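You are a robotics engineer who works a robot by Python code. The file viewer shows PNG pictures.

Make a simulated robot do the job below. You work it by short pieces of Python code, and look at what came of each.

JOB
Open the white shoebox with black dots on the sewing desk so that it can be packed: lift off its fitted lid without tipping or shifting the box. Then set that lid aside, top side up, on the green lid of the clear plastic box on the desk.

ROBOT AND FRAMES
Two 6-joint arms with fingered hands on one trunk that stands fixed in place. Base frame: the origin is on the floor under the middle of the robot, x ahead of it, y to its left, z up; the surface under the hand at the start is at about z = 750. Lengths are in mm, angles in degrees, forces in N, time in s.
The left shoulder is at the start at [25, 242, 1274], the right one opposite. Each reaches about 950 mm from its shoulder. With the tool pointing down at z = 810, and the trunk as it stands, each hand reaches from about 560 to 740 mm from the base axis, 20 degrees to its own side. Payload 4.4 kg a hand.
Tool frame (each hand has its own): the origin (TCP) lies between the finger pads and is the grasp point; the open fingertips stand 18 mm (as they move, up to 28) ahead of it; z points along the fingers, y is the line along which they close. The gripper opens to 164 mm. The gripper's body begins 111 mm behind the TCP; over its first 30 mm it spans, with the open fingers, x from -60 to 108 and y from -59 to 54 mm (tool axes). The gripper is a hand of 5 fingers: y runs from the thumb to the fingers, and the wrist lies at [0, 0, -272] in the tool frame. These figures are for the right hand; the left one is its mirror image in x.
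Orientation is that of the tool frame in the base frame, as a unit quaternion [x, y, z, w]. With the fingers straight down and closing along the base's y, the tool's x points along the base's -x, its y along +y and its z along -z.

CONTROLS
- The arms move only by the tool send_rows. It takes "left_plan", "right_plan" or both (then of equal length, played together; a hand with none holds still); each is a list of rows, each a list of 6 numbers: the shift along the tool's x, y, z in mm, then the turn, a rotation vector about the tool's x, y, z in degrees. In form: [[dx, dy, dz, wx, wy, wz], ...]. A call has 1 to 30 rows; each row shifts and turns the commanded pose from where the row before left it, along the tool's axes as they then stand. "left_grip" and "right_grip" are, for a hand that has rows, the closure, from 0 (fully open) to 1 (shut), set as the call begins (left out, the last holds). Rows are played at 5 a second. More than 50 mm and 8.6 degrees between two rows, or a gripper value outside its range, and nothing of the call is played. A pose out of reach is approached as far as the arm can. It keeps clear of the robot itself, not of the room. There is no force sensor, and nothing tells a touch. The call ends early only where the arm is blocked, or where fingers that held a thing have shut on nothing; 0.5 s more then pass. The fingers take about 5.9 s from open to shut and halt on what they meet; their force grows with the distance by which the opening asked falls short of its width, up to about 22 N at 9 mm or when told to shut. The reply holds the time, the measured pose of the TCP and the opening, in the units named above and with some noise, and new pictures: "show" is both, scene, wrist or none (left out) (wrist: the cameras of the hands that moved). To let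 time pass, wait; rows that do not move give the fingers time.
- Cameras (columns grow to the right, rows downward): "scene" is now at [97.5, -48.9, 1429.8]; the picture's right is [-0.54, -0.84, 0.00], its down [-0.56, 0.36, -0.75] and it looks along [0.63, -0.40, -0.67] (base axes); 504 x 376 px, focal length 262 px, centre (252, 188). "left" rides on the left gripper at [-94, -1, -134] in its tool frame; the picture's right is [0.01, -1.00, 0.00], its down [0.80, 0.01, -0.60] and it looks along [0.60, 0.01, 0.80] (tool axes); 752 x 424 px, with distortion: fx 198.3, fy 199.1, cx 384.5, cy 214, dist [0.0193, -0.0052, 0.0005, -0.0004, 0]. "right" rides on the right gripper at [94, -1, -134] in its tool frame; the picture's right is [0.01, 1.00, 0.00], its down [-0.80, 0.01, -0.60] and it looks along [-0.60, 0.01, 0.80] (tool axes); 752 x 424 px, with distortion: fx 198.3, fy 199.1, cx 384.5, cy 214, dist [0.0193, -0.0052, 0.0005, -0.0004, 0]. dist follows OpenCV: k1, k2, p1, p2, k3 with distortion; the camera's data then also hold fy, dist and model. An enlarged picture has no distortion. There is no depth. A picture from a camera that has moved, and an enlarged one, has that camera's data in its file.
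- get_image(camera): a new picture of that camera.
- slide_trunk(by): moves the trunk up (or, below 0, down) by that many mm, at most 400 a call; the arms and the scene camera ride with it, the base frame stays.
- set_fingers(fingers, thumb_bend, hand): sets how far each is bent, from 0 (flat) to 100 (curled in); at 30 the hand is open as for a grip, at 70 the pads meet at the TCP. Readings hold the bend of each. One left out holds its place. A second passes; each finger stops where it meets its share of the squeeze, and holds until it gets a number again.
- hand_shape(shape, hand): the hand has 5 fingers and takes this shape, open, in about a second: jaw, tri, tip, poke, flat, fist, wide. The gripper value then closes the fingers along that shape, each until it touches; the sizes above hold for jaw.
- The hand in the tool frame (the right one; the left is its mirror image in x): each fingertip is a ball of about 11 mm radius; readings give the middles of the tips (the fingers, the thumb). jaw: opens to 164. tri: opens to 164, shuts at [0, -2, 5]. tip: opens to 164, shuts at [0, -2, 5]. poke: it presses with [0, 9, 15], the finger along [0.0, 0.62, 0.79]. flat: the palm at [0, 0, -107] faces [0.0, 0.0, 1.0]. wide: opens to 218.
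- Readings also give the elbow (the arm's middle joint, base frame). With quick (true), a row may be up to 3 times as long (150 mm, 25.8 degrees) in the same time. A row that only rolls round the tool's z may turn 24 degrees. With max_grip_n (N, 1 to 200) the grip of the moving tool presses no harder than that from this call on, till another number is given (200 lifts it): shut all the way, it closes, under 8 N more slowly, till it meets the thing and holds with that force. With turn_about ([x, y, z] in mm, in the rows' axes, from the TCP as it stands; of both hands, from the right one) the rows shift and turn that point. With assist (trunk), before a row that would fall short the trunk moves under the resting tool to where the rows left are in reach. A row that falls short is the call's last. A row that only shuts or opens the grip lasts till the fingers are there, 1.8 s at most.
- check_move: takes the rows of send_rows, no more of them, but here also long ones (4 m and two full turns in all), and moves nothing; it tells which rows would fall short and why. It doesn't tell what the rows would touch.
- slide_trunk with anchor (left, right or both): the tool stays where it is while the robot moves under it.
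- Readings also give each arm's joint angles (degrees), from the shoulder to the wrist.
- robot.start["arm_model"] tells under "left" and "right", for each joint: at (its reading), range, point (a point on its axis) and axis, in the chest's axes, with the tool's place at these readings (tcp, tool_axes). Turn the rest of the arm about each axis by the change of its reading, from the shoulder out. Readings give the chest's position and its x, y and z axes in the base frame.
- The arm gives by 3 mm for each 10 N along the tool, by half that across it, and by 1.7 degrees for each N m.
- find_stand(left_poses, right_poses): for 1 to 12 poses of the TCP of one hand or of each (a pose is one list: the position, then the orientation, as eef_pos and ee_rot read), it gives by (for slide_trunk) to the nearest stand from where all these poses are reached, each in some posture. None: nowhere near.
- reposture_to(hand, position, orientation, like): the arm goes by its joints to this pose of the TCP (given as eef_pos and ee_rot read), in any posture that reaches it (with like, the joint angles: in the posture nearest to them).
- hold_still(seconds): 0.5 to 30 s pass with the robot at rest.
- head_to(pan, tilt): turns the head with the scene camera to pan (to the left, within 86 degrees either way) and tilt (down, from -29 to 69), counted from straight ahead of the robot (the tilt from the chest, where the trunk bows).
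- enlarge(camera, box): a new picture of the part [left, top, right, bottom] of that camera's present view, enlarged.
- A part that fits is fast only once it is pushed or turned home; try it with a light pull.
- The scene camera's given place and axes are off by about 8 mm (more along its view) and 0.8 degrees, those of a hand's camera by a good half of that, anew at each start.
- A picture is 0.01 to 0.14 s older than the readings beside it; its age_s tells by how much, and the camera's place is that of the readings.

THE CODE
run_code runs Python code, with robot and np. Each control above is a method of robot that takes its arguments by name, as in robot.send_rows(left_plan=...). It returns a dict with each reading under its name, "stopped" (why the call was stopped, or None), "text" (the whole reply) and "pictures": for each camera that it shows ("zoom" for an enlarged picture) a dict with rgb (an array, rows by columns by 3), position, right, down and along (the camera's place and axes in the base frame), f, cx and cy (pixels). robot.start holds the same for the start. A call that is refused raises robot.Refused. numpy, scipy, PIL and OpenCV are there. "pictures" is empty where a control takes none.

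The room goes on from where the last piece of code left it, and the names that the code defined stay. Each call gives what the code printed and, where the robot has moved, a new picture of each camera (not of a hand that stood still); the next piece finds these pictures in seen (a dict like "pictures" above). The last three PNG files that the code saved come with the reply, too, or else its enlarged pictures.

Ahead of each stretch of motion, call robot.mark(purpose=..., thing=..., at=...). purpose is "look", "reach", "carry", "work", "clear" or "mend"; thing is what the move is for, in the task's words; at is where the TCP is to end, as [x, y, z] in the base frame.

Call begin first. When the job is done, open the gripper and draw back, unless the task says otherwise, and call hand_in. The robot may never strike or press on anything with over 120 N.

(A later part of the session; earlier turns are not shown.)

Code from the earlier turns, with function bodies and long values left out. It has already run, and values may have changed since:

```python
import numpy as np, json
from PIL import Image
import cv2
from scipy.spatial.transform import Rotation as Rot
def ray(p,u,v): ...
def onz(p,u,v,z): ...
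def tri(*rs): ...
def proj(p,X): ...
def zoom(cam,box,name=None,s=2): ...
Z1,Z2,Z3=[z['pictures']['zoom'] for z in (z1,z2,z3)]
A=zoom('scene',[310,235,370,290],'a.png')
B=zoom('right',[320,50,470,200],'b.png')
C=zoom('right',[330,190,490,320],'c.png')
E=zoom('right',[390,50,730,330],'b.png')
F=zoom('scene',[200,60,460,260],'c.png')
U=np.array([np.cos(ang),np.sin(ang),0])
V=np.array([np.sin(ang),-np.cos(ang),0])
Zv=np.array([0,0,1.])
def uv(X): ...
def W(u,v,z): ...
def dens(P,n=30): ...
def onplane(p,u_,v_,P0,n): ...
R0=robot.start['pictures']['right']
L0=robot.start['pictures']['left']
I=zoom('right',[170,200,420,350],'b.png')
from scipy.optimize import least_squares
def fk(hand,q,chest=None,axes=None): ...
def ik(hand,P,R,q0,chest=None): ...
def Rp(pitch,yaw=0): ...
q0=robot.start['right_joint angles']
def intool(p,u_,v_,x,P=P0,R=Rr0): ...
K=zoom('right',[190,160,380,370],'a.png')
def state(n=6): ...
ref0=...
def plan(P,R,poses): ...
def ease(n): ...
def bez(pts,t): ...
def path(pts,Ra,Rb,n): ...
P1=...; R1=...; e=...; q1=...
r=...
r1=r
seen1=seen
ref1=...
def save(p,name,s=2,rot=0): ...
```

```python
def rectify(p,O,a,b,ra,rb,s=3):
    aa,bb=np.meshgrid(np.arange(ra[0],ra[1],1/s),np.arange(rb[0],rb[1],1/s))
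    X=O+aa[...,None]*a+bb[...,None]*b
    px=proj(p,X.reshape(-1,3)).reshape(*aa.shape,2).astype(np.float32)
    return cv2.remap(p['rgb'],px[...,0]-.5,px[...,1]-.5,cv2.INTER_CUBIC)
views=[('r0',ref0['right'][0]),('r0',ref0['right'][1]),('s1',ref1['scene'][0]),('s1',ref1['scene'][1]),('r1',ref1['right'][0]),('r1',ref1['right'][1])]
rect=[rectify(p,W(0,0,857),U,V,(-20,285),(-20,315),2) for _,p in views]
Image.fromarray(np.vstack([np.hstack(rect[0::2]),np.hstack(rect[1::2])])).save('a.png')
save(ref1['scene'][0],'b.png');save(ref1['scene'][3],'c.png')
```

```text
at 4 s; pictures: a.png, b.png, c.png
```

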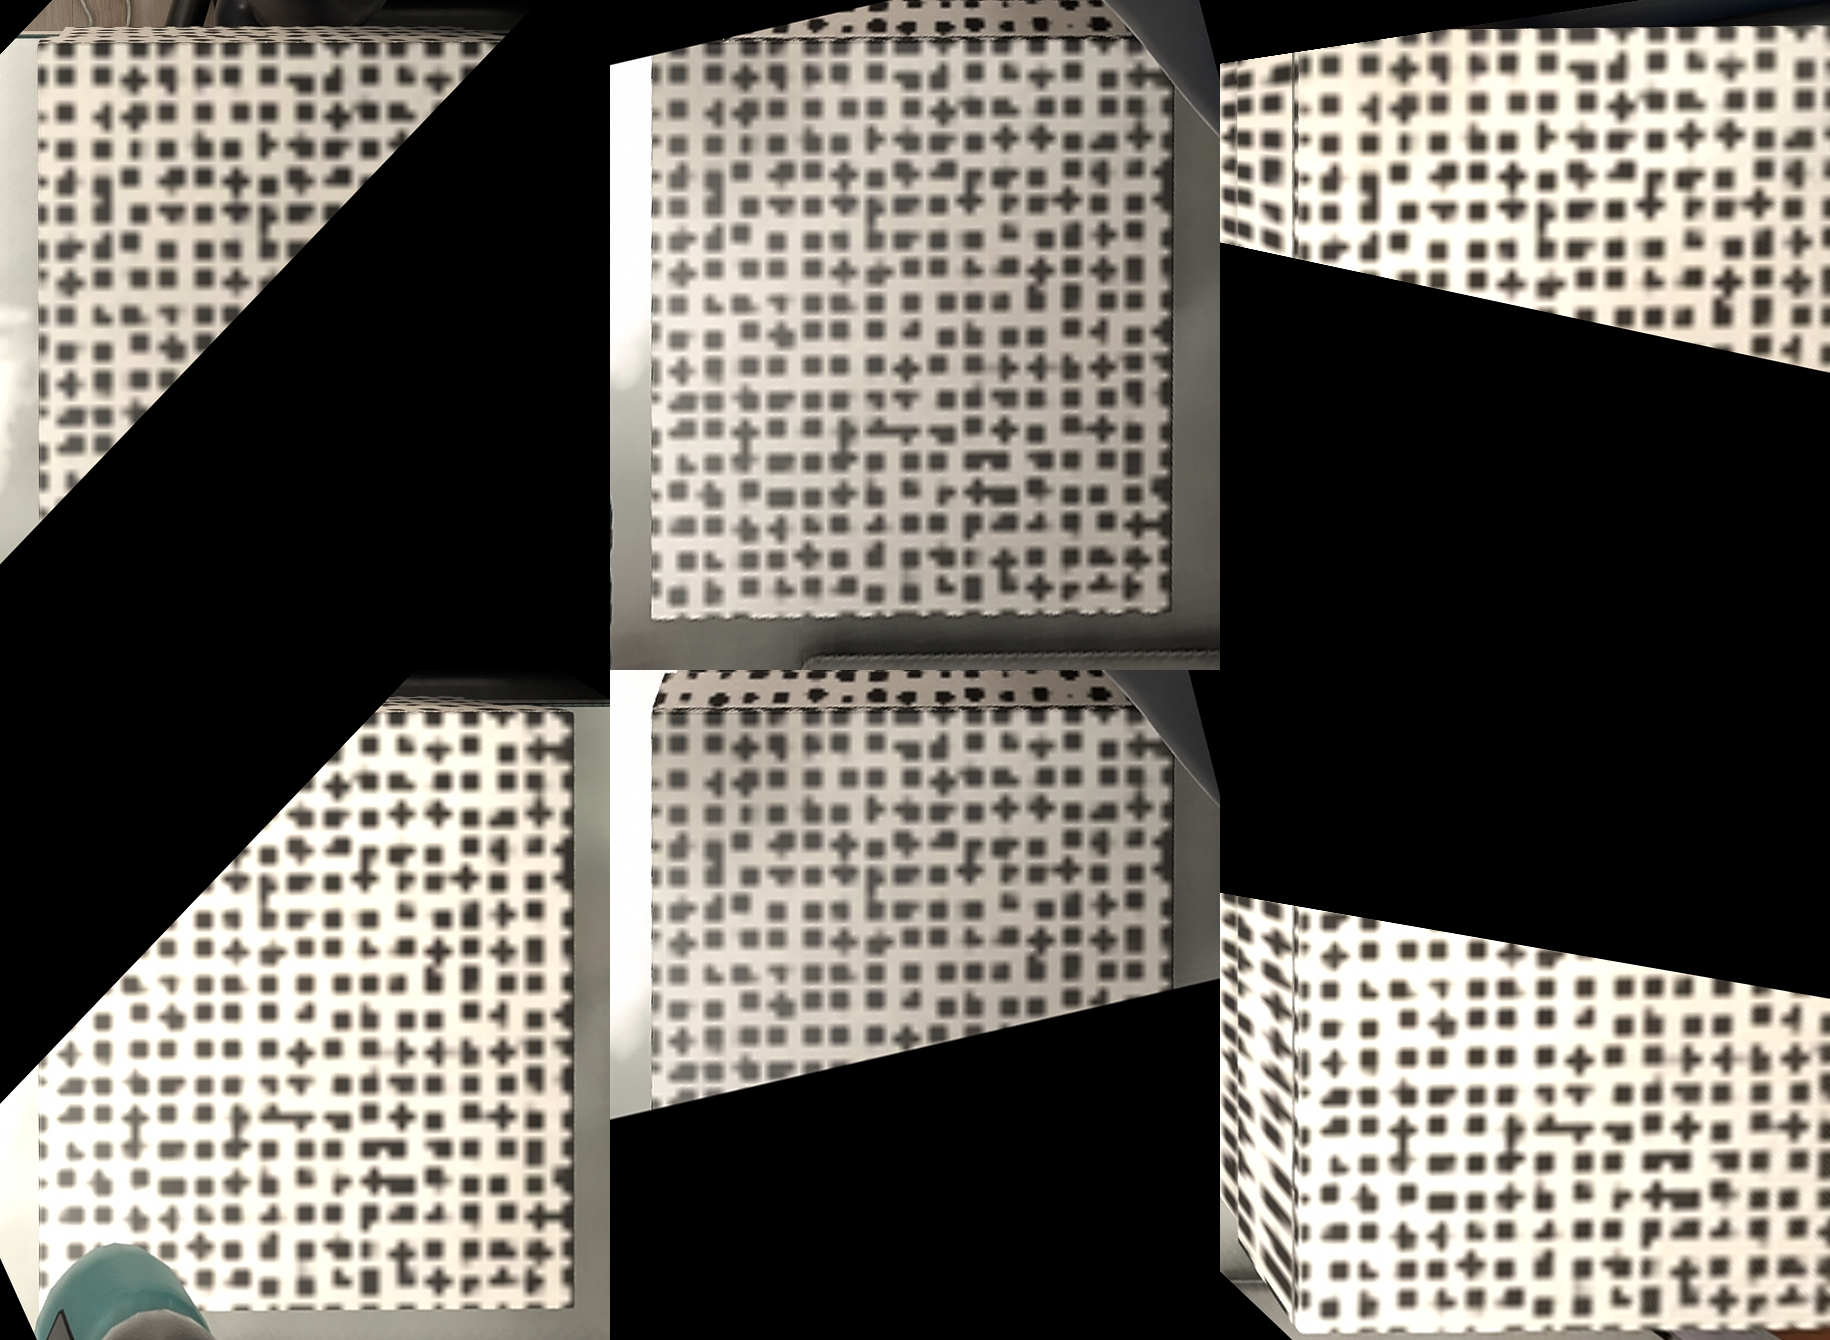

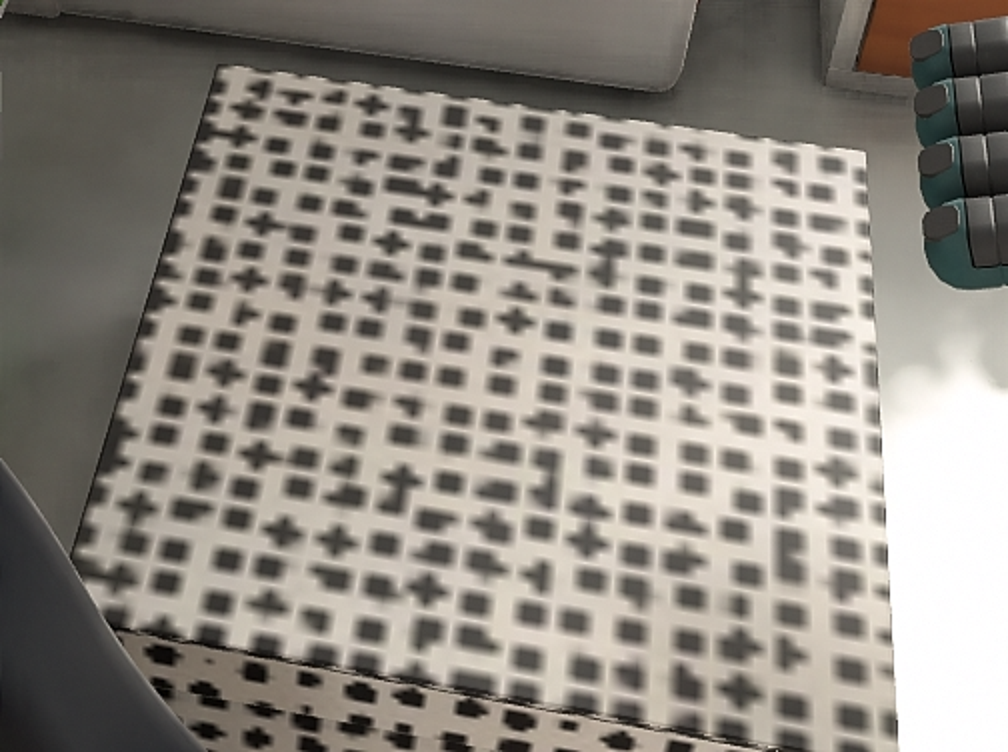

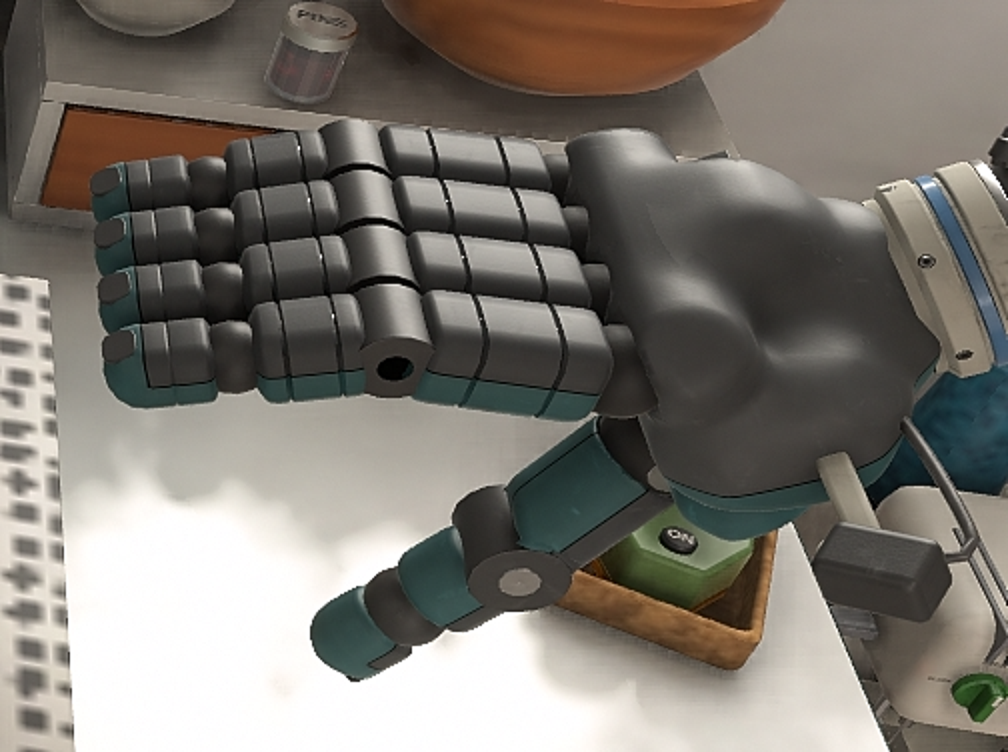

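```python
def gray(im):
    g=cv2.cvtColor(im,cv2.COLOR_RGB2GRAY).astype(np.float32);return cv2.GaussianBlur(g,(0,0),1.2)
TEMPL=gray(rect[2])  # s1 tile 0, plane z=857, 2px/mm, origin (-20,-20)
grid=[(a,b) for a in range(25,245,30) for b in range(25,275,30)]
def match(p,z,guess,half=22,srch=7,thr=.8):
    im=rectify(p,W(0,0,z),U,V,(-40,330),(-40,350),2);g=gray(im);out={}
    for a,b in grid:
        t=TEMPL[2*(b+20-half):2*(b+20+half)+1,2*(a+20-half):2*(a+20+half)+1]
        ga,gb=guess(a,b);x=int(round(2*(ga+40)));y=int(round(2*(gb+40)));h=2*(half+srch)
        w=g[y-h:y+h+1,x-h:x+h+1]
        if (im[y-2*half:y+2*half,x-2*half:x+2*half].sum(2)==0).mean()>.01: continue
        c=cv2.matchTemplate(w,t,cv2.TM_CCOEFF_NORMED);_,m,_,(i,j)=cv2.minMaxLoc(c)
        if m<thr or not(0<i<c.shape[1]-1 and 0<j<c.shape[0]-1): continue
        di=.5*(c[j,i-1]-c[j,i+1])/(c[j,i-1]-2*m+c[j,i+1]);dj=.5*(c[j-1,i]-c[j+1,i])/(c[j-1,i]-2*m+c[j+1,i])
        out[(a,b)]=proj(p,W((x+i+di-2*srch)/2-40,(y+j+dj-2*srch)/2-40,z))[0]
    return out
obs=[]  # (cam, pic, id, px)
def add(cam,p,m):
    print(cam,len(m));
    for k,v_ in m.items(): obs.append((cam,p,k,v_))
add('s',ref1['scene'][0],{k:proj(ref1['scene'][0],W(*k,857))[0] for k in grid})
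for p in ref0['right'][:2]: add('r',p,match(p,857,lambda a,b:(a*1.03-2,b*1.03+2)))
for p in ref1['right'][:2]: add('r',p,match(p,868,lambda a,b:(a+5,b*1.03-1)))
def man(k,*l):
    for cam,p,x,y in l: obs.append((cam,p,k,np.array([x/2,y/2])))
    X,e=tri(*[ray(p,x/2,y/2) for _,p,x,y in l]);print(k,uv(X),e)
a1,b1,c1=ref1['right'][:3]
man('g_fl',('s',Z2,422,194),('r',C,750,767),('r',b1,1157,292))
man('g_fr',('s',Z2,796,240),('r',C,421,573),('r',b1,1005,465))
man('g_nr',('r',C,960,238),('r',a1,1297,486))
man('go',('s',F,171,251),('r',I,1020,676),('r',b1,1116,646))
man('b_nr',('s',A,497,655),('r',B,517,95),('r',a1,27,49))
man('l_nr',('s',A,655,349),('r',B,460,71))
man('l_nl',('r',B,1019,724),('r',a1,1265,159))
man('l_fl',('r',C,365,378),('r',b1,945,412),('s',ref1['scene'][0],218,65))
man('l_fr',('r',c1,864,708),('s',ref1['scene'][0],867,151))
def corr(p,e):
    R=np.stack([p['right'],p['down'],p['along']],1);R2=R@Rot.from_rotvec(e[3:],degrees=True).as_matrix()
    q=dict(p);q['position']=np.array(p['position'])+R@e[:3];q['right'],q['down'],q['along']=R2.T;return q
def bundle(obs,extra=None):
    keys=[k for k in dict.fromkeys(o[2] for o in obs) if sum(o[2]==k for o in obs)>1]
    X0=np.array([tri(*[ray(o[1],*o[3]) for o in obs if o[2]==k])[0] for k in keys])
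    groups={}
    for c,p,k,px in obs:
        if k in keys: groups.setdefault(id(p),[c,p,[],[],[]]);g=groups[id(p)];g[2].append(keys.index(k));g[3].append(px);g[4].append(.0008 if isinstance(k,tuple) else .002)
    top=[i for i,k in enumerate(keys) if isinstance(k,tuple) and len(k)==2]
    def f(x):
        e={'r':x[:6],'s':x[6:12]};X=x[13:].reshape(-1,3);res=[x[:3]/3,x[3:6]/.3,x[6:9]/[5,5,9],x[9:12]/.5,(X[top,2]-x[12])/.3]
        for c,p,idx,px,sg in groups.values(): res.append(((proj(corr(p,e[c]),X[idx])-px)/p['f']/np.array(sg)[:,None]).ravel())
        if extra: res.append(extra(e))
        return np.concatenate(res)
    s=least_squares(f,np.r_[np.zeros(12),862,X0.ravel()],loss='soft_l1')
    sd=np.sqrt(np.diag(np.linalg.inv(s.jac.T@s.jac)))
    with np.printoptions(precision=2): print('r',s.x[:6],sd[:6],'\ns',s.x[6:12],sd[6:12],'\nz',s.x[12],sd[12],'rms',np.sqrt(np.mean(s.fun**2)))
    X=dict(zip(keys,s.x[13:].reshape(-1,3)))
    for i,k in enumerate(keys):
        if isinstance(k,str): print(k,uv(X[k]),sd[13+3*i:16+3*i])
    return {'r':s.x[:6],'s':s.x[6:12]},X
ER,XP=bundle(obs)
```

```text
s 72
r 15
r 48
r 25
r 38
g_fl [593.3 356.7 871.2] [7.9, 5.5, 2.9]
g_fr [358.4 359.6 870.4] [5.7, 4.1, 1.8]
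g_nr [357.2  67.8 874.6] [1.5, 1.5]
go [404.8 468.9 937.6] [7.3, 5.7, 1.6]
b_nr [  6.    1.8 748.3] [3.7, 2.3, 3.0]
l_nr [  0.2   0.1 857.1] [0.6, 0.6]
l_nl [254.9  -1.3 873.2] [0.6, 0.6]
l_fl [259.1 284.  867. ] [3.4, 3.8, 7.1]
l_fr [  1.6 281.  868.8] [3.6, 3.6]
r [ 0.25 -0.16  0.95 -0.43  0.14 -0.29] [1.02 0.97 2.83 0.1  0.06 0.07] 
s [10.02  0.24 -5.32  0.83 -0.8  -0.02] [1.77 1.51 3.22 0.11 0.12 0.11] 
z 871.0142986376328 1.8702996050327905 rms 0.22019072207441331
g_fl [605.6 366.2 873.4] [5.1 1.6 2.5]
g_fr [365.7 367.7 872.5] [4.  1.5 2.3]
g_nr [363.1  70.1 872.5] [3.3 1.7 2.2]
go [414.8 480.5 941.1] [4.6 1.7 2.2]
b_nr [  7.6   6.6 751.2] [2.4 1.1 2.2]
l_nr [  3.8   0.6 872.3] [2.4 1.3 3.3]
l_nl [258.9   0.5 871. ] [2.7 1.4 2. ]
l_fl [263.9 290.3 869.7] [3.4 1.5 2.2]
l_fr [  4.7 291.1 870.2] [3.5 1.6 2.3]
at 4 s; pictures: none, as the robot has not moved
```

```python
def withpose(p,src):
    q=dict(p)
    for k in('position','right','down','along'): q[k]=src[k]
    return q
I1=withpose(I,seen1['right']);E1=withpose(E,seen1['right']);K1=withpose(K,seen1['right'])
man('tdisc',('s',ref1['scene'][3],520,582),('r',I1,506,236))
man('fhole',('s',ref1['scene'][3],396,369),('r',E1,838,400))
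ER,XP=bundle(obs)
def pose(r): return np.array(r['right_eef_pos']),Rot.from_quat(r['right_ee_rot']).as_matrix()
Pa,Ra=pose(r1)
for k in('tdisc','fhole'): print(k,Ra.T@(XP[k]-Pa))
def overlay(p,cam,r,s=2,lines=()):
    pc=corr(p,ER[cam]);P,R=pose(r);im=cv2.resize(p['rgb'],None,fx=s,fy=s,interpolation=cv2.INTER_CUBIC)
    for t in r['right_fingertips']:
        c=P+R@np.array(t);d=c-pc['position'];d/=np.linalg.norm(d);a=np.cross(d,[0,0,1]);a/=np.linalg.norm(a);b=np.cross(d,a)
        th=np.linspace(0,2*np.pi,40)[:,None];px=proj(pc,c+11*(a*np.cos(th)+b*np.sin(th)))*s
        cv2.polylines(im,[px.round().astype(np.int32)],True,(255,0,0),1)
    for l in lines: cv2.polylines(im,[(proj(pc,np.array(l))*s).round().astype(np.int32)],False,(0,0,255),1)
    return im
Image.fromarray(overlay(ref1['scene'][3],'s',r1)).save('a.png')
Image.fromarray(overlay(K1,'r',r1)).save('b.png')
Image.fromarray(overlay(E1,'r',r1)).save('c.png')
```

```text
tdisc [-138.4  119.6  899.1] [4.3, 4.3]
fhole [ -55.6   79.6 1018.6] [4.3, 4.3]
r [ 0.25 -0.19  0.96 -0.43  0.14 -0.29] [1.02 0.96 2.83 0.1  0.06 0.07] 
s [10.04  0.19 -5.34  0.82 -0.8  -0.02] [1.76 1.47 3.22 0.11 0.12 0.11] 
z 871.0161440221907 1.8710376665999209 rms 0.21864195308201526
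g_fl [605.6 366.2 873.4] [5.1 1.6 2.5]
g_fr [365.7 367.7 872.5] [4.  1.5 2.3]
g_nr [363.1  70.1 872.5] [3.3 1.7 2.2]
go [414.8 480.5 941.1] [4.6 1.7 2.2]
b_nr [  7.6   6.6 751.2] [2.4 1.1 2.2]
l_nr [  3.8   0.6 872.3] [2.4 1.3 3.3]
l_nl [258.9   0.5 871. ] [2.7 1.4 2. ]
l_fl [263.9 290.3 869.7] [3.4 1.5 2.2]
l_fr [  4.7 291.  870.2] [3.5 1.6 2.3]
tdisc [-137.3  122.6  904.1] [2.7 1.5 2.7]
fhole [ -54.8   82.8 1022.1] [2.5 1.1 1.9]
tdisc [ 17.9 -68.1 -58.5]
fhole [ 57.1  76.1 -61. ]
at 4 s; pictures: a.png, b.png, c.png
```

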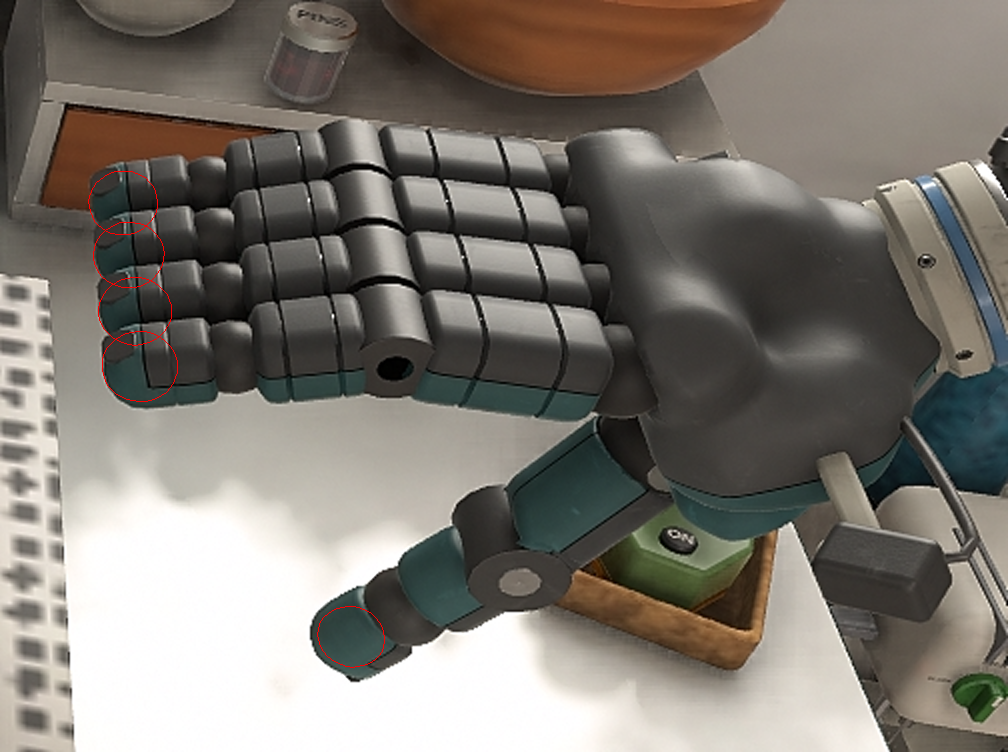

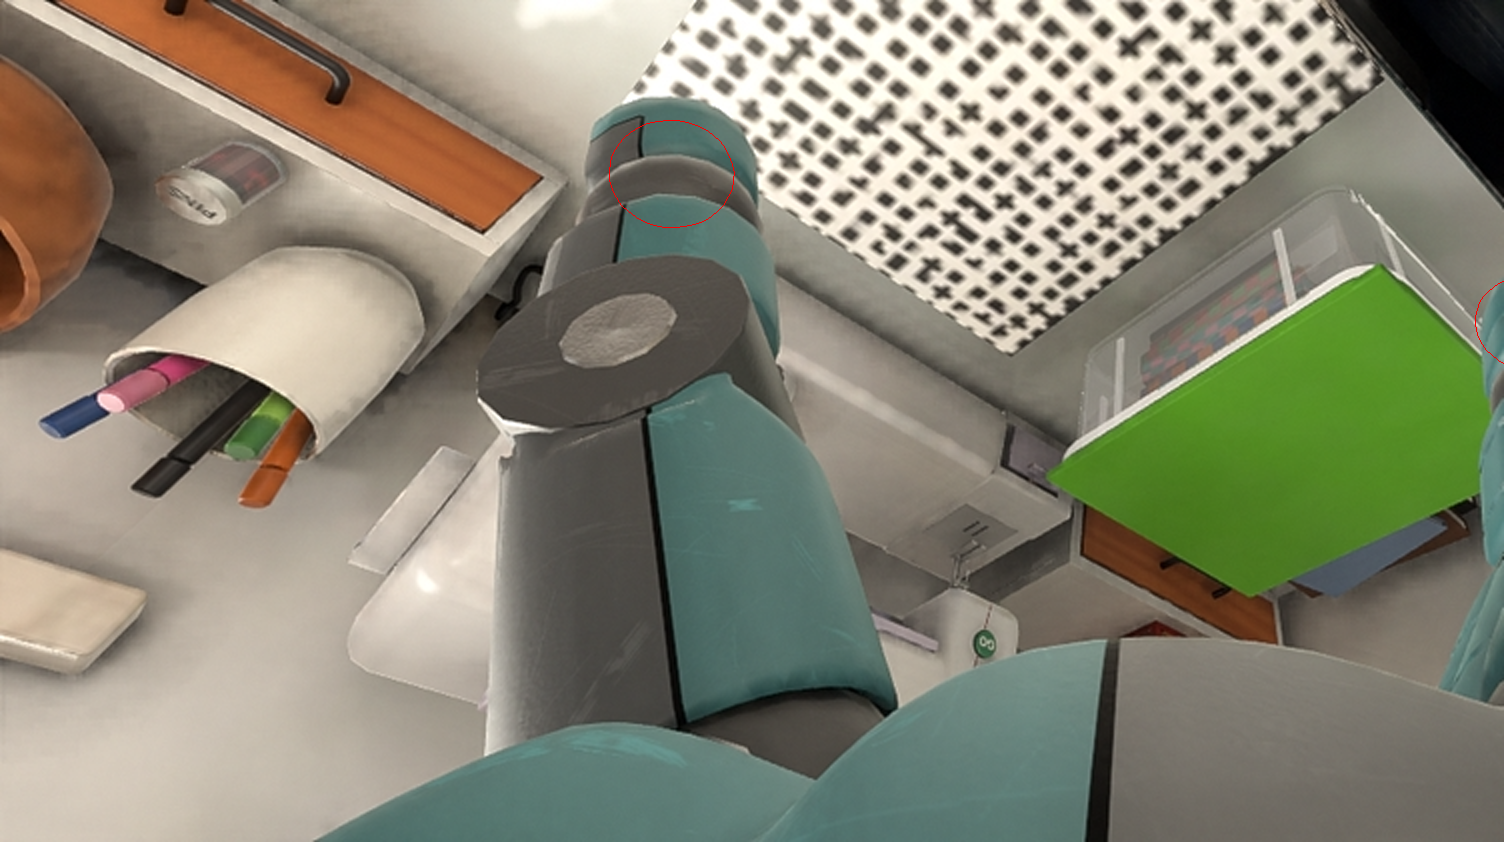

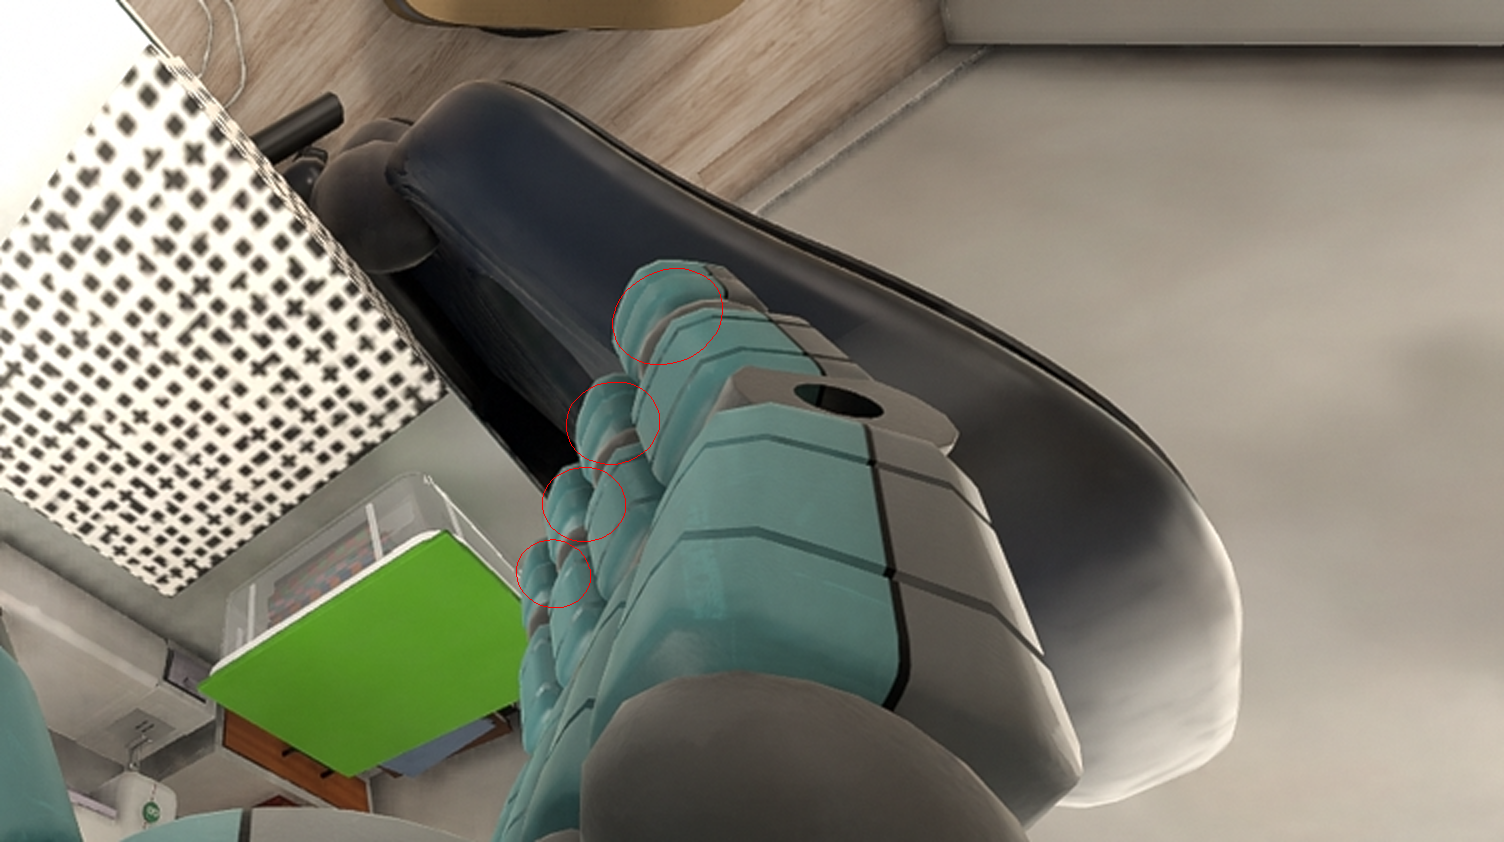

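```python
def cr(p): return corr(p,ER['r'])
def cs(p): return corr(p,ER['s'])
ZT=870.6
print('top edge',[uv(onz(cr(p),x/2,y/2,ZT)) for p,x,y in[(a1,586,10),(a1,605,830),(b1,511,10),(c1,864,706)]])
for p,x,y in[(a1,414,10),(a1,482,830),(b1,386,10),(c1,703,613),(c1,698,553),(c1,855,703)]:
    print('skirt',uv(onplane(cr(p),x/2,y/2,W(4,0,0),U)))
print('box bottom',[uv(onz(cr(p),x/2,y/2,751)) for p,x,y in[(a1,27,49),(a1,192,830),(c1,263,299)]])
for d in(7,8,9,10): print(d,uv(onplane(cr(c1),698/2,553/2,W(d,0,0),U)),uv(onplane(cr(c1),263/2,299/2,W(d,0,0),U)))
for q in[(655,349),(623,431)]: print(uv(onplane(cs(A),q[0]/2,q[1]/2,W(0,1.5,0),V)))
for q in[(588,426),(497,655)]: print(uv(onplane(cs(A),q[0]/2,q[1]/2,W(0,6,0),V)))
Pc,Rc=P1.copy(),R1.copy()
def go(poses,**k):
    global Pc,Rc
    r=robot.send_rows(right_plan=plan(Pc,Rc,poses),**k);Pc,Rc=poses[-1]
    rep(r);return r
def rep(r):
    P,R=pose(r);print('stopped',r['stopped'],'t',r['clock'],'tcp',uv(P),'cmd',uv(Pc),'rot err',Rot.from_matrix(Rc.T@R).as_rotvec(degrees=True),'width',r['right_gripper_width'],'bend',r['right_bend'])
    print(' tips tool',r['right_fingertips'],'\n tips uvz',uv(P+np.array(r['right_fingertips'])@R.T).tolist().__repr__() and np.round(uv(P+np.array(r['right_fingertips'])@R.T),1).tolist(),'\n q',r['right_joint angles'])
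P2=W(-12,146,893);R2=Rp(30)
poses=path([P1,P2],R1,R2,6)
ck=robot.check_move(right_plan=plan(Pc,Rc,poses))['text'];print(ck)
if 'short' not in ck:
    robot.mark(purpose='reach',thing='lid of the white shoebox with black dots',at=P2.round(1).tolist())
    r=robot.set_fingers(fingers=74,thumb_bend=48,hand='right');rep(r)
    r2=go(poses)
```

```text
top edge [array([  2.3,  12.5, 870.6]), array([  3.2, 103.6, 870.6]), array([  2.8,  96.6, 870.6]), array([  4.1, 289.7, 870.6])]
skirt [  4.    9.9 841.2]
skirt [  4.  108.9 842.5]
skirt [  4.  101.4 842. ]
skirt [  4.  290.3 843.6]
skirt [  4.  279.1 843.4]
skirt [  4.  290.  869.2]
box bottom [array([  7.7,   6.6, 751. ]), array([  8. , 126.2, 751. ]), array([  9.7, 287.6, 751. ])]
7 [  7.  283.4 840.5] [  7.  283.7 755.1]
8 [  8.  284.8 839.5] [  8.  285.1 753.6]
9 [  9.  286.3 838.5] [  9.  286.6 752.1]
10 [ 10.  287.7 837.5] [ 10.  288.  750.6]
[  3.3   1.5 871. ]
[  2.9   1.5 844.5]
[  7.5   6.  837.6]
[  7.    6.  754.3]
every row is in reach
right fingertips at the last pose, as now bent (base frame): [[374.0, -502.0, 970.0], [395.0, -523.0, 970.0], [414.0, -543.0, 970.0], [434.0, -564.0, 970.0], [335.0, -601.0, 808.0]]
stopped None t 4.8 tcp [-49.8 140.  924.6] cmd [-50. 140. 925.] rot err [ 0.1  0.1 -0.3] width 130.6 bend [47.0, 35.0]
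 tips tool [[43.0, 55.7, 13.7], [15.1, 56.1, 14.2], [-13.8, 56.0, 14.2], [-42.6, 56.0, 14.1], [0.1, -83.1, 5.0]] 
 tips uvz [[-6.2, 96.7, 961.4], [-5.4, 124.6, 961.5], [-5.3, 153.5, 961.6], [-5.3, 182.3, 961.7], [-94.7, 140.4, 854.5]] 
 q [-41.7, 89.8, 0.0, 79.1, -8.1, 56.8, 63.4]
stopped None t 6.5 tcp [-11.9 146.2 893. ] cmd [-12. 146. 893.] rot err [ 0.1  0.3 -0.1] width 63.9 bend [72.0, 47.0]
 tips tool [[43.4, 6.1, 4.3], [14.3, 5.7, 4.5], [-13.8, 6.2, 3.9], [-43.0, 5.8, 3.9], [0.1, -60.0, 3.7]] 
 tips uvz [[-5.4, 102.8, 896.2], [-5.2, 131.9, 895.7], [-5.3, 160.0, 896.4], [-5.3, 189.2, 896.0], [-38.8, 146.2, 839.2]] 
 q [-27.2, 75.2, 0.0, 74.7, -24.9, 60.3, 71.5]
at 6 s; pictures: scene, right
```

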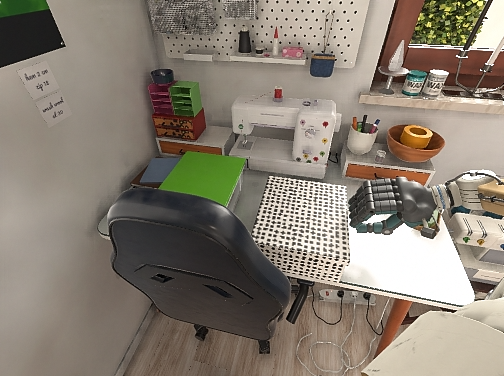

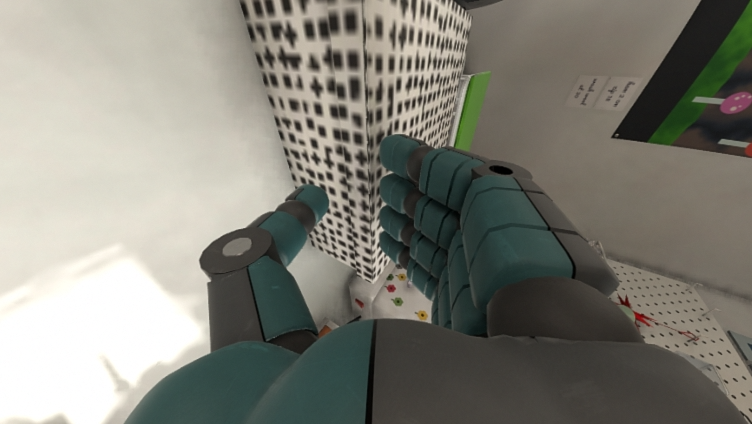

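```python
r2=robot.hold_still(seconds=0.5);rep(r2)
ref2={'right':[zoom('right',b) for b in ([245,0,485,135],[190,120,510,300])],'scene':[zoom('scene',[335,160,455,250])]}
edges=[[W(2.5,0,ZT),W(4.1,290,ZT)],[W(2.5,0,843.6),W(4.1,290,843.6)]]
Image.fromarray(overlay(ref2['right'][1],'r',r2,lines=edges)).save('a.png')
Image.fromarray(overlay(ref2['scene'][0],'s',r2,lines=edges)).save('b.png')
Image.fromarray(overlay(ref2['right'][0],'r',r2,lines=edges)).save('c.png')
```

```text
stopped None t 7.0 tcp [-12.  146.1 893. ] cmd [-12. 146. 893.] rot err [ 0.2  0.3 -0. ] width 60.7 bend [74.0, 47.0]
 tips tool [[43.1, 1.6, 0.8], [14.3, 1.6, 1.5], [-14.5, 1.6, 1.1], [-44.3, 1.6, 0.8], [0.1, -60.0, 3.7]] 
 tips uvz [[-10.7, 103.0, 894.1], [-10.0, 131.7, 893.7], [-10.2, 160.6, 893.8], [-10.3, 190.4, 893.9], [-39.0, 146.0, 839.3]] 
 q [-27.3, 75.2, 0.0, 74.7, -24.8, 60.2, 71.5]
at 7 s; pictures: scene, right, a.png, b.png, c.png
```

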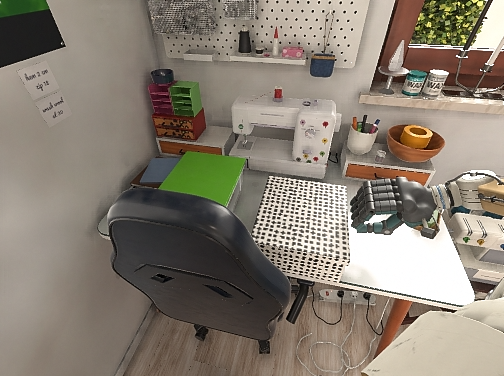

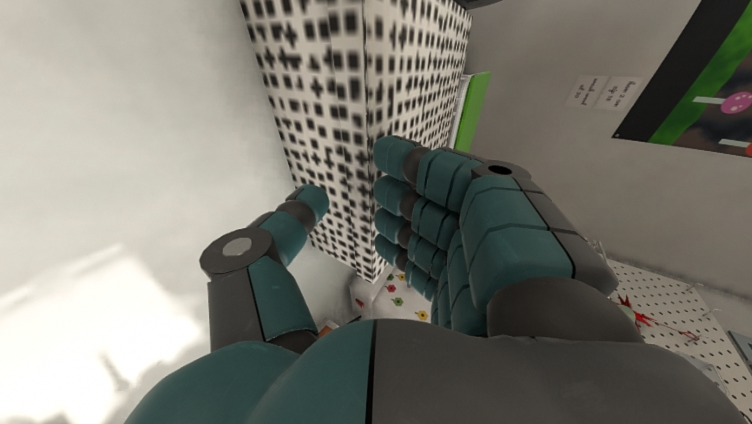

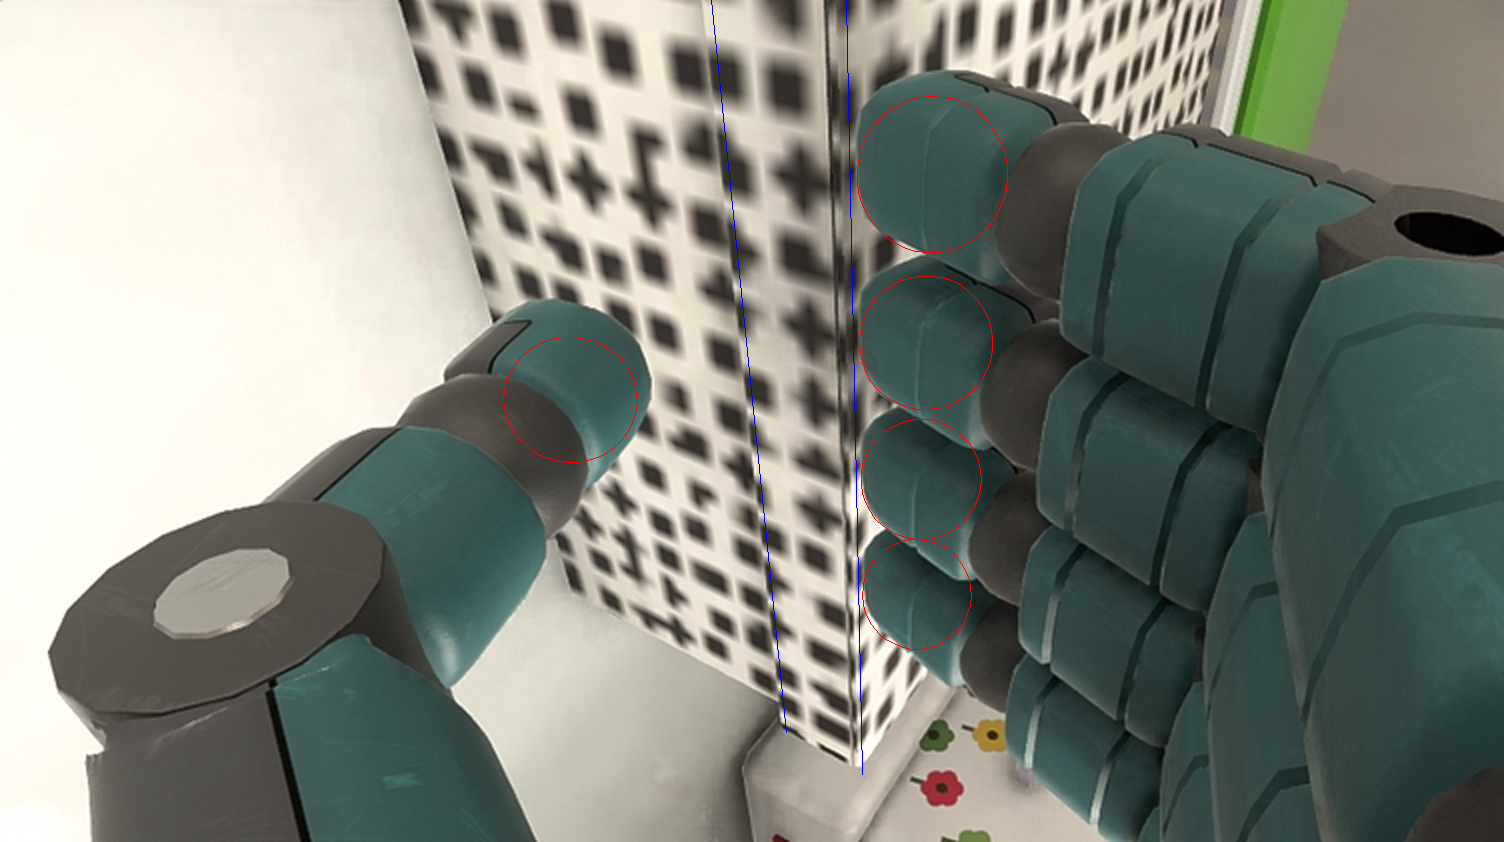

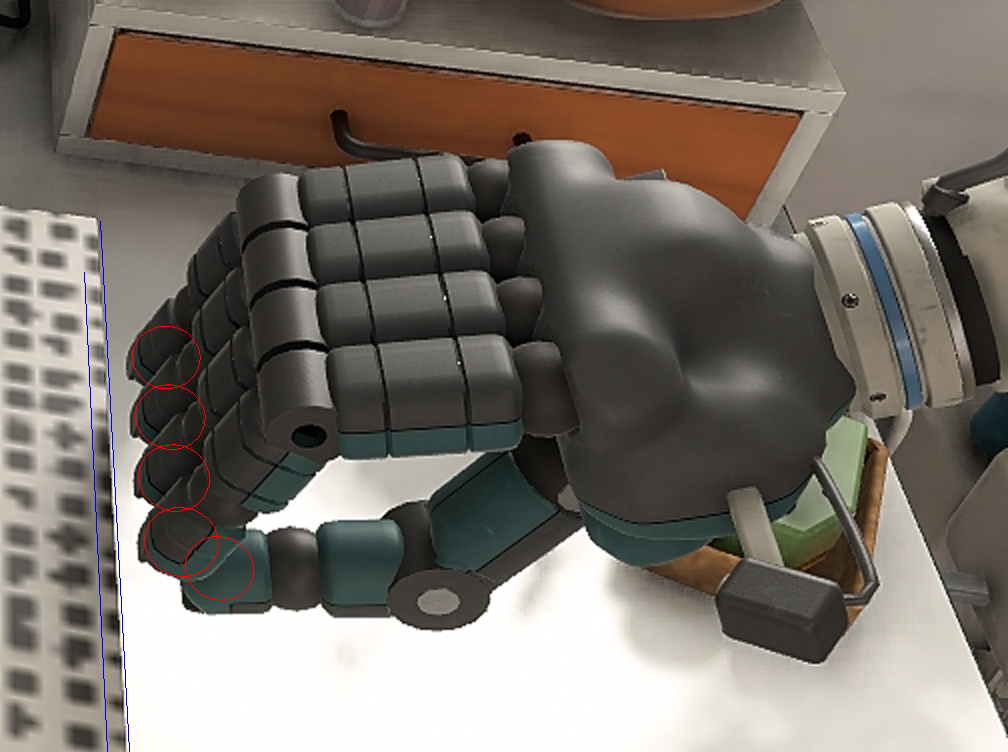

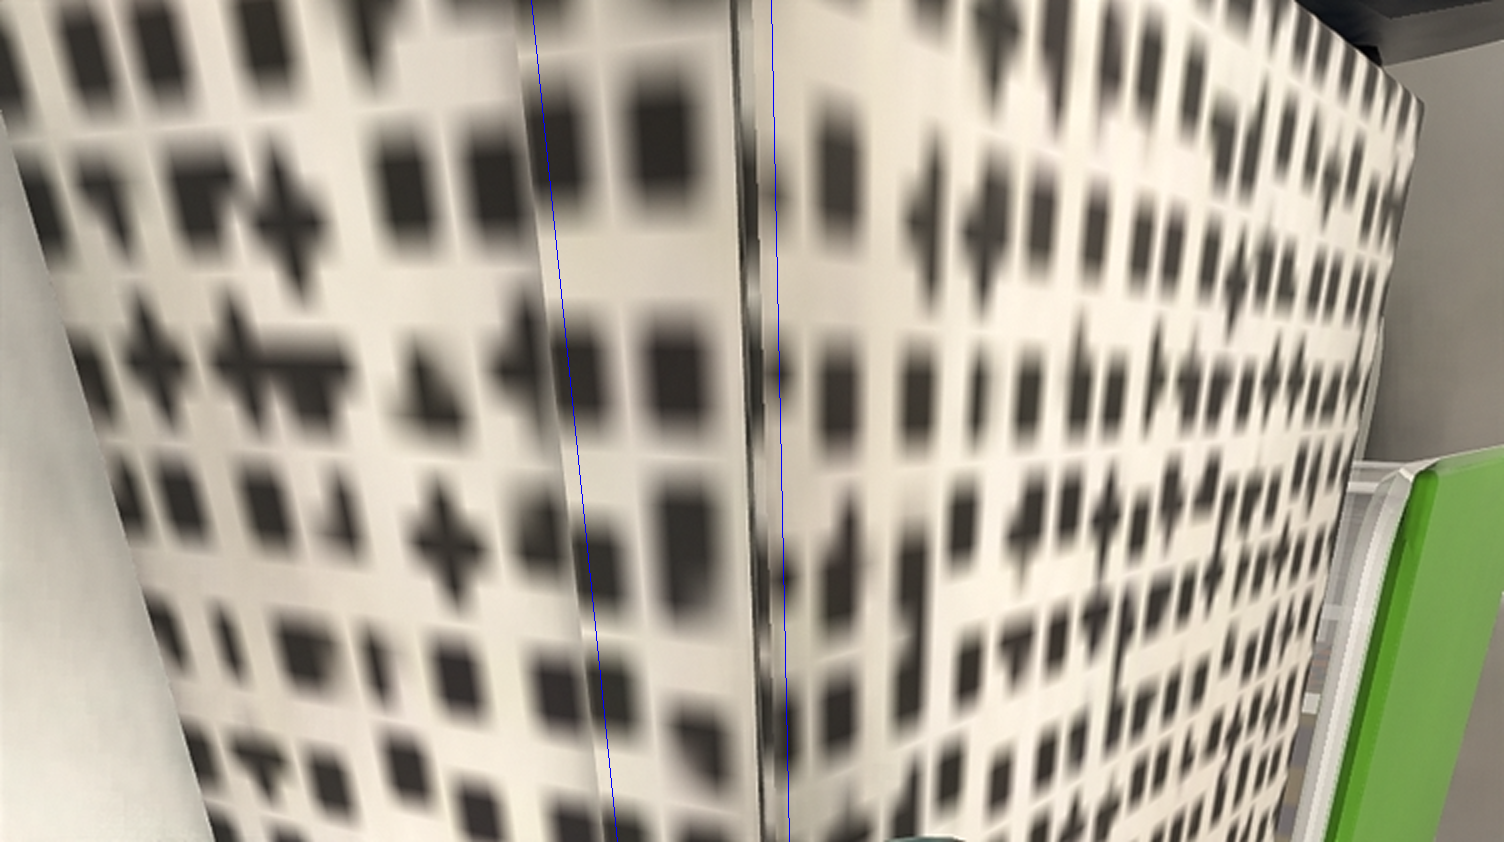

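```python
# affine map from template coordinates to fitted uv
gk=[k for k in XP if isinstance(k,tuple)]
Mx=np.linalg.lstsq(np.array([[a,b,a*b/300,1] for a,b in gk]),np.array([uv(XP[k])[:2] for k in gk]),rcond=None)[0]
a2,b2=ref2['right']
m=match(cr(a2),870,lambda a,b:np.array([a,b,a*b/300,1])@Mx,half=18,srch=9);add('r',a2,m)
obs.append(('r',b2,'l_fr',np.array([861,767])/2));obs.append(('r',a2,'l_nl',np.array([1424,103])/2))
# side wall and skirt dots between the two hand views
def sidematch(pa,pb,u0,pts,hv,hz,tag,srch=4):
    n=0
    for v_,z_ in pts:
        ta=rectify(cr(pa),W(u0,v_,z_),V,Zv,(-hv,hv+.1),(-hz,hz+.1),4);tb=rectify(cr(pb),W(u0,v_,z_),V,Zv,(-hv-srch,hv+srch+.1),(-hz-srch,hz+srch+.1),4)
        if (ta.sum(2)==0).any() or (tb.sum(2)==0).any(): continue
        c=cv2.matchTemplate(gray(tb),gray(ta),cv2.TM_CCOEFF_NORMED);_,m,_,(i,j)=cv2.minMaxLoc(c)
        if m<.93 or not(0<i<c.shape[1]-1 and 0<j<c.shape[0]-1): continue
        di=.5*(c[j,i-1]-c[j,i+1])/(c[j,i-1]-2*m+c[j,i+1]);dj=.5*(c[j-1,i]-c[j+1,i])/(c[j-1,i]-2*m+c[j+1,i])
        k=(tag,v_,z_)
        if not any(o[2]==k and o[1] is pa for o in obs): obs.append(('r',pa,k,proj(cr(pa),W(u0,v_,z_))[0]))
        obs.append(('r',pb,k,proj(cr(pb),W(u0,v_+(i+di)/4-srch,z_+(j+dj)/4-srch))[0]));n+=1
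    print(tag,n)
for pa,pb in((a1,a2),(b1,b2)):
    sidematch(pa,pb,3,[(v_,855) for v_ in range(35,280,20)],14,9,'sk')
    sidematch(pa,pb,8,[(v_,z_) for v_ in range(35,280,30) for z_ in(775,812)],16,16,'wl')
ER,XP=bundle(obs)
for k in XP:
    if isinstance(k,tuple) and len(k)==3: print(k,uv(XP[k]))
```

```text
r 22
sk 2
wl 2
sk 9
wl 5
r [-2.64  9.88 14.68  0.11 -0.12 -0.61] [0.72 0.7  1.33 0.06 0.05 0.07] 
s [ 0.95  0.36  8.41  0.99 -0.47 -0.58] [1.75 1.66 1.9  0.11 0.12 0.1 ] 
z 861.375985148816 0.8351162224671762 rms 0.7319306791950336
g_fl [613.1 377.7 861.2] [3.9 1.7 1.8]
g_fr [373.6 381.6 861.5] [2.7 1.1 1.5]
g_nr [369.3  82.  862.7] [2.7 2.  1.5]
go [424. 495. 930.] [3.3 1.3 1.4]
b_nr [ 11.1  19.7 740.2] [1.1 0.7 1.4]
l_nr [  9.   14.  863.7] [1.1 1.  2.9]
l_nl [265.3  12.1 861.1] [1.7 1.8 1.1]
l_fl [271.5 305.  859.4] [2.3 1.1 1.4]
l_fr [ 11.1 307.9 861.6] [2.9 1.3 1.5]
tdisc [-134.   141.7  894.2] [1.6 1.2 2.1]
fhole [ -48.4   99.6 1016.8] [1.7 0.9 1.2]
('sk', 55, 855) [  9.3  69.6 844.3]
('sk', 75, 855) [  9.1  90.1 844.6]
('wl', 65, 775) [ 18.5  80.  755.6]
('wl', 65, 812) [ 12.4  79.5 802. ]
('sk', 115, 855) [ 11.1 131.8 842.9]
('sk', 135, 855) [ 11.6 152.8 842.5]
('sk', 155, 855) [ 11.8 173.6 842.4]
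('sk', 175, 855) [ 12.5 194.7 842.1]
('sk', 195, 855) [ 12.5 215.3 842.2]
('sk', 215, 855) [ 13.  236.5 841.8]
('sk', 235, 855) [ 13.7 257.9 841.4]
('sk', 255, 855) [ 14.1 279.  841.2]
('sk', 275, 855) [ 14.9 300.9 840.5]
('wl', 125, 812) [ 14.2 141.1 800.4]
('wl', 215, 812) [ 16.8 235.1 798.4]
('wl', 245, 812) [ 18.2 267.6 796.9]
('wl', 275, 775) [ 18.7 299.4 757.6]
('wl', 275, 812) [ 19.1 299.7 796.1]
at 7 s; pictures: none, as the robot has not moved
```

```python
with np.printoptions(precision=3):
  for r_,p in((robot.start,R0),(r1,a1),(r2,a2)):
    P,R=pose(r_);print(R.T@(p['position']-P),R.T@p['right'],R.T@p['along'])
def vkey(p): return tuple(np.round(p['position'],1))
def bundle(obs,sp=.6,sr=.15):
    keys=[k for k in dict.fromkeys(o[2] for o in obs) if len({vkey(o[1]) for o in obs if o[2]==k})>1]
    X0=np.array([tri(*[ray(o[1],*o[3]) for o in obs if o[2]==k])[0] for k in keys])
    vs=list(dict.fromkeys(vkey(o[1]) for o in obs));nv=len(vs);groups={}
    for c,p,k,px in obs:
        if k in keys: groups.setdefault(id(p),[c,p,[],[],[]]);g=groups[id(p)];g[2].append(keys.index(k));g[3].append(px);g[4].append(.0005 if isinstance(k,tuple) else .0015)
    top=[i for i,k in enumerate(keys) if isinstance(k,tuple) and len(k)==2];o=13+6*nv
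    def f(x):
        e={'r':x[:6],'s':x[6:12]};ev=x[13:o].reshape(-1,6);X=x[o:].reshape(-1,3)
        res=[x[:3]/3,x[3:6]/.3,x[6:9]/[5,5,9],x[9:12]/.5,(X[top,2]-x[12])/.3,(ev/[sp,sp,sp,sr,sr,sr]).ravel()]
        for c,p,idx,px,sg in groups.values(): res.append(((proj(corr(p,e[c]+ev[vs.index(vkey(p))]),X[idx])-px)/p['f']/np.array(sg)[:,None]).ravel())
        return np.concatenate(res)
    s=least_squares(f,np.r_[np.zeros(12),868,np.zeros(6*nv),X0.ravel()])
    sd=np.sqrt(np.diag(np.linalg.inv(s.jac.T@s.jac)))
    with np.printoptions(precision=2): print('r',s.x[:6],sd[:6],'\ns',s.x[6:12],sd[6:12],'\nz',s.x[12],sd[12],'rms',np.sqrt(np.mean(s.fun**2)),'\n',s.x[13:o].reshape(-1,6))
    X=dict(zip(keys,s.x[o:].reshape(-1,3)))
    for i,k in enumerate(keys):
        if isinstance(k,str) or len(k)==3: print(k,uv(X[k]),sd[o+3*i:o+3+3*i])
    return {'r':s.x[:6],'s':s.x[6:12]},X,dict(zip(vs,s.x[13:o].reshape(-1,6)))
ER,XP,EV=bundle(obs);print(list(EV))
```

```text
[  94.697   -1.589 -133.1  ] [0.015 1.    0.002] [-0.599  0.007  0.801]
[  94.807   -0.263 -133.459] [0.012 1.    0.002] [-0.602  0.006  0.799]
[  95.245   -2.944 -131.802] [ 0.016  1.    -0.001] [-0.599  0.01   0.801]
r [-0.2   1.34  1.51 -0.43  0.07 -0.21] [1.34 1.52 2.56 0.14 0.11 0.12] 
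s [ 7.71 -0.53 -6.94  0.77 -0.71  0.08] [1.79 1.63 3.47 0.13 0.16 0.17] 
z 869.0179775368813 1.8629648506238574 rms 0.25463947521263575 
 [[ 0.16 -0.02 -0.06  0.06 -0.03 -0.06]
 [ 0.1   0.15 -0.08  0.05  0.04 -0.01]
 [-0.8  -0.45  0.4  -0.05  0.03 -0.05]
 [-0.05  0.02  0.03  0.01 -0.04  0.07]
 [ 0.69  0.35 -0.26 -0.11 -0.05  0.01]]
g_fl [609.3 370.5 871.3] [5.5 2.4 2.2]
g_fr [368.  371.8 870.4] [4.2 2.3 2.1]
g_nr [365.9  72.3 870.5] [3.3 1.7 2. ]
go [417.  485.  939.5] [4.8 2.7 2. ]
b_nr [  8.2   7.9 748.1] [2.3 1.4 2.3]
l_nr [  4.    2.2 867.9] [2.3 1.5 3.3]
l_nl [261.2   2.2 869. ] [2.7 1.5 1.9]
l_fl [265.8 294.1 867.6] [3.4 2.1 2.1]
l_fr [  5.  293.8 868.7] [3.  2.4 2. ]
tdisc [-137.9  124.6  902.3] [2.5 2.1 2.3]
fhole [ -54.8   84.7 1021.2] [2.3 1.7 1.8]
('sk', 55, 855) [  3.2  56.7 853.1] [2.4 1.7 2.2]
('sk', 75, 855) [  3.3  76.8 853. ] [2.5 1.7 2.2]
('wl', 65, 775) [  5.5  66.4 776.5] [ 6.7  5.2 11.2]
('wl', 65, 812) [  7.3  66.6 810.9] [3.4 2.5 4.1]
('sk', 115, 855) [  5.1 117.8 851.3] [2.6 1.7 2.1]
('sk', 135, 855) [  5.2 138.3 851.1] [2.6 1.8 2.1]
('sk', 155, 855) [  5.1 158.6 851.2] [2.7 1.8 2.1]
('sk', 175, 855) [  5.3 179.1 851.1] [2.7 1.9 2.1]
('sk', 195, 855) [  4.9 199.2 851.4] [2.8 1.9 2.1]
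('sk', 215, 855) [  5.  219.7 851.2] [2.9 2.  2.1]
('sk', 235, 855) [  5.4 240.4 850.9] [3.  2.1 2.1]
('sk', 255, 855) [  5.4 260.9 850.8] [3.1 2.2 2.1]
('sk', 275, 855) [  6.  282.2 850.3] [3.2 2.3 2.1]
('wl', 125, 812) [  9.1 127.5 808.8] [3.  1.8 2.9]
('wl', 215, 812) [  9.1 218.6 808.7] [3.1 2.  2.5]
('wl', 245, 812) [ 10.1 250.2 807.5] [3.3 2.1 2.5]
('wl', 275, 775) [ 10.4 281.3 769.3] [3.7 2.3 3. ]
('wl', 275, 812) [ 10.5 281.3 807. ] [3.5 2.3 2.5]
[(np.float64(95.9), np.float64(-51.4), np.float64(1429.8)), (np.float64(273.2), np.float64(-394.8), np.float64(1233.5)), (np.float64(192.0), np.float64(-601.0), np.float64(1002.9)), (np.float64(97.5), np.float64(-48.9), np.float64(1429.8)), (np.float64(217.9), np.float64(-583.5), np.float64(957.0))]
at 7 s; pictures: none, as the robot has not moved
```

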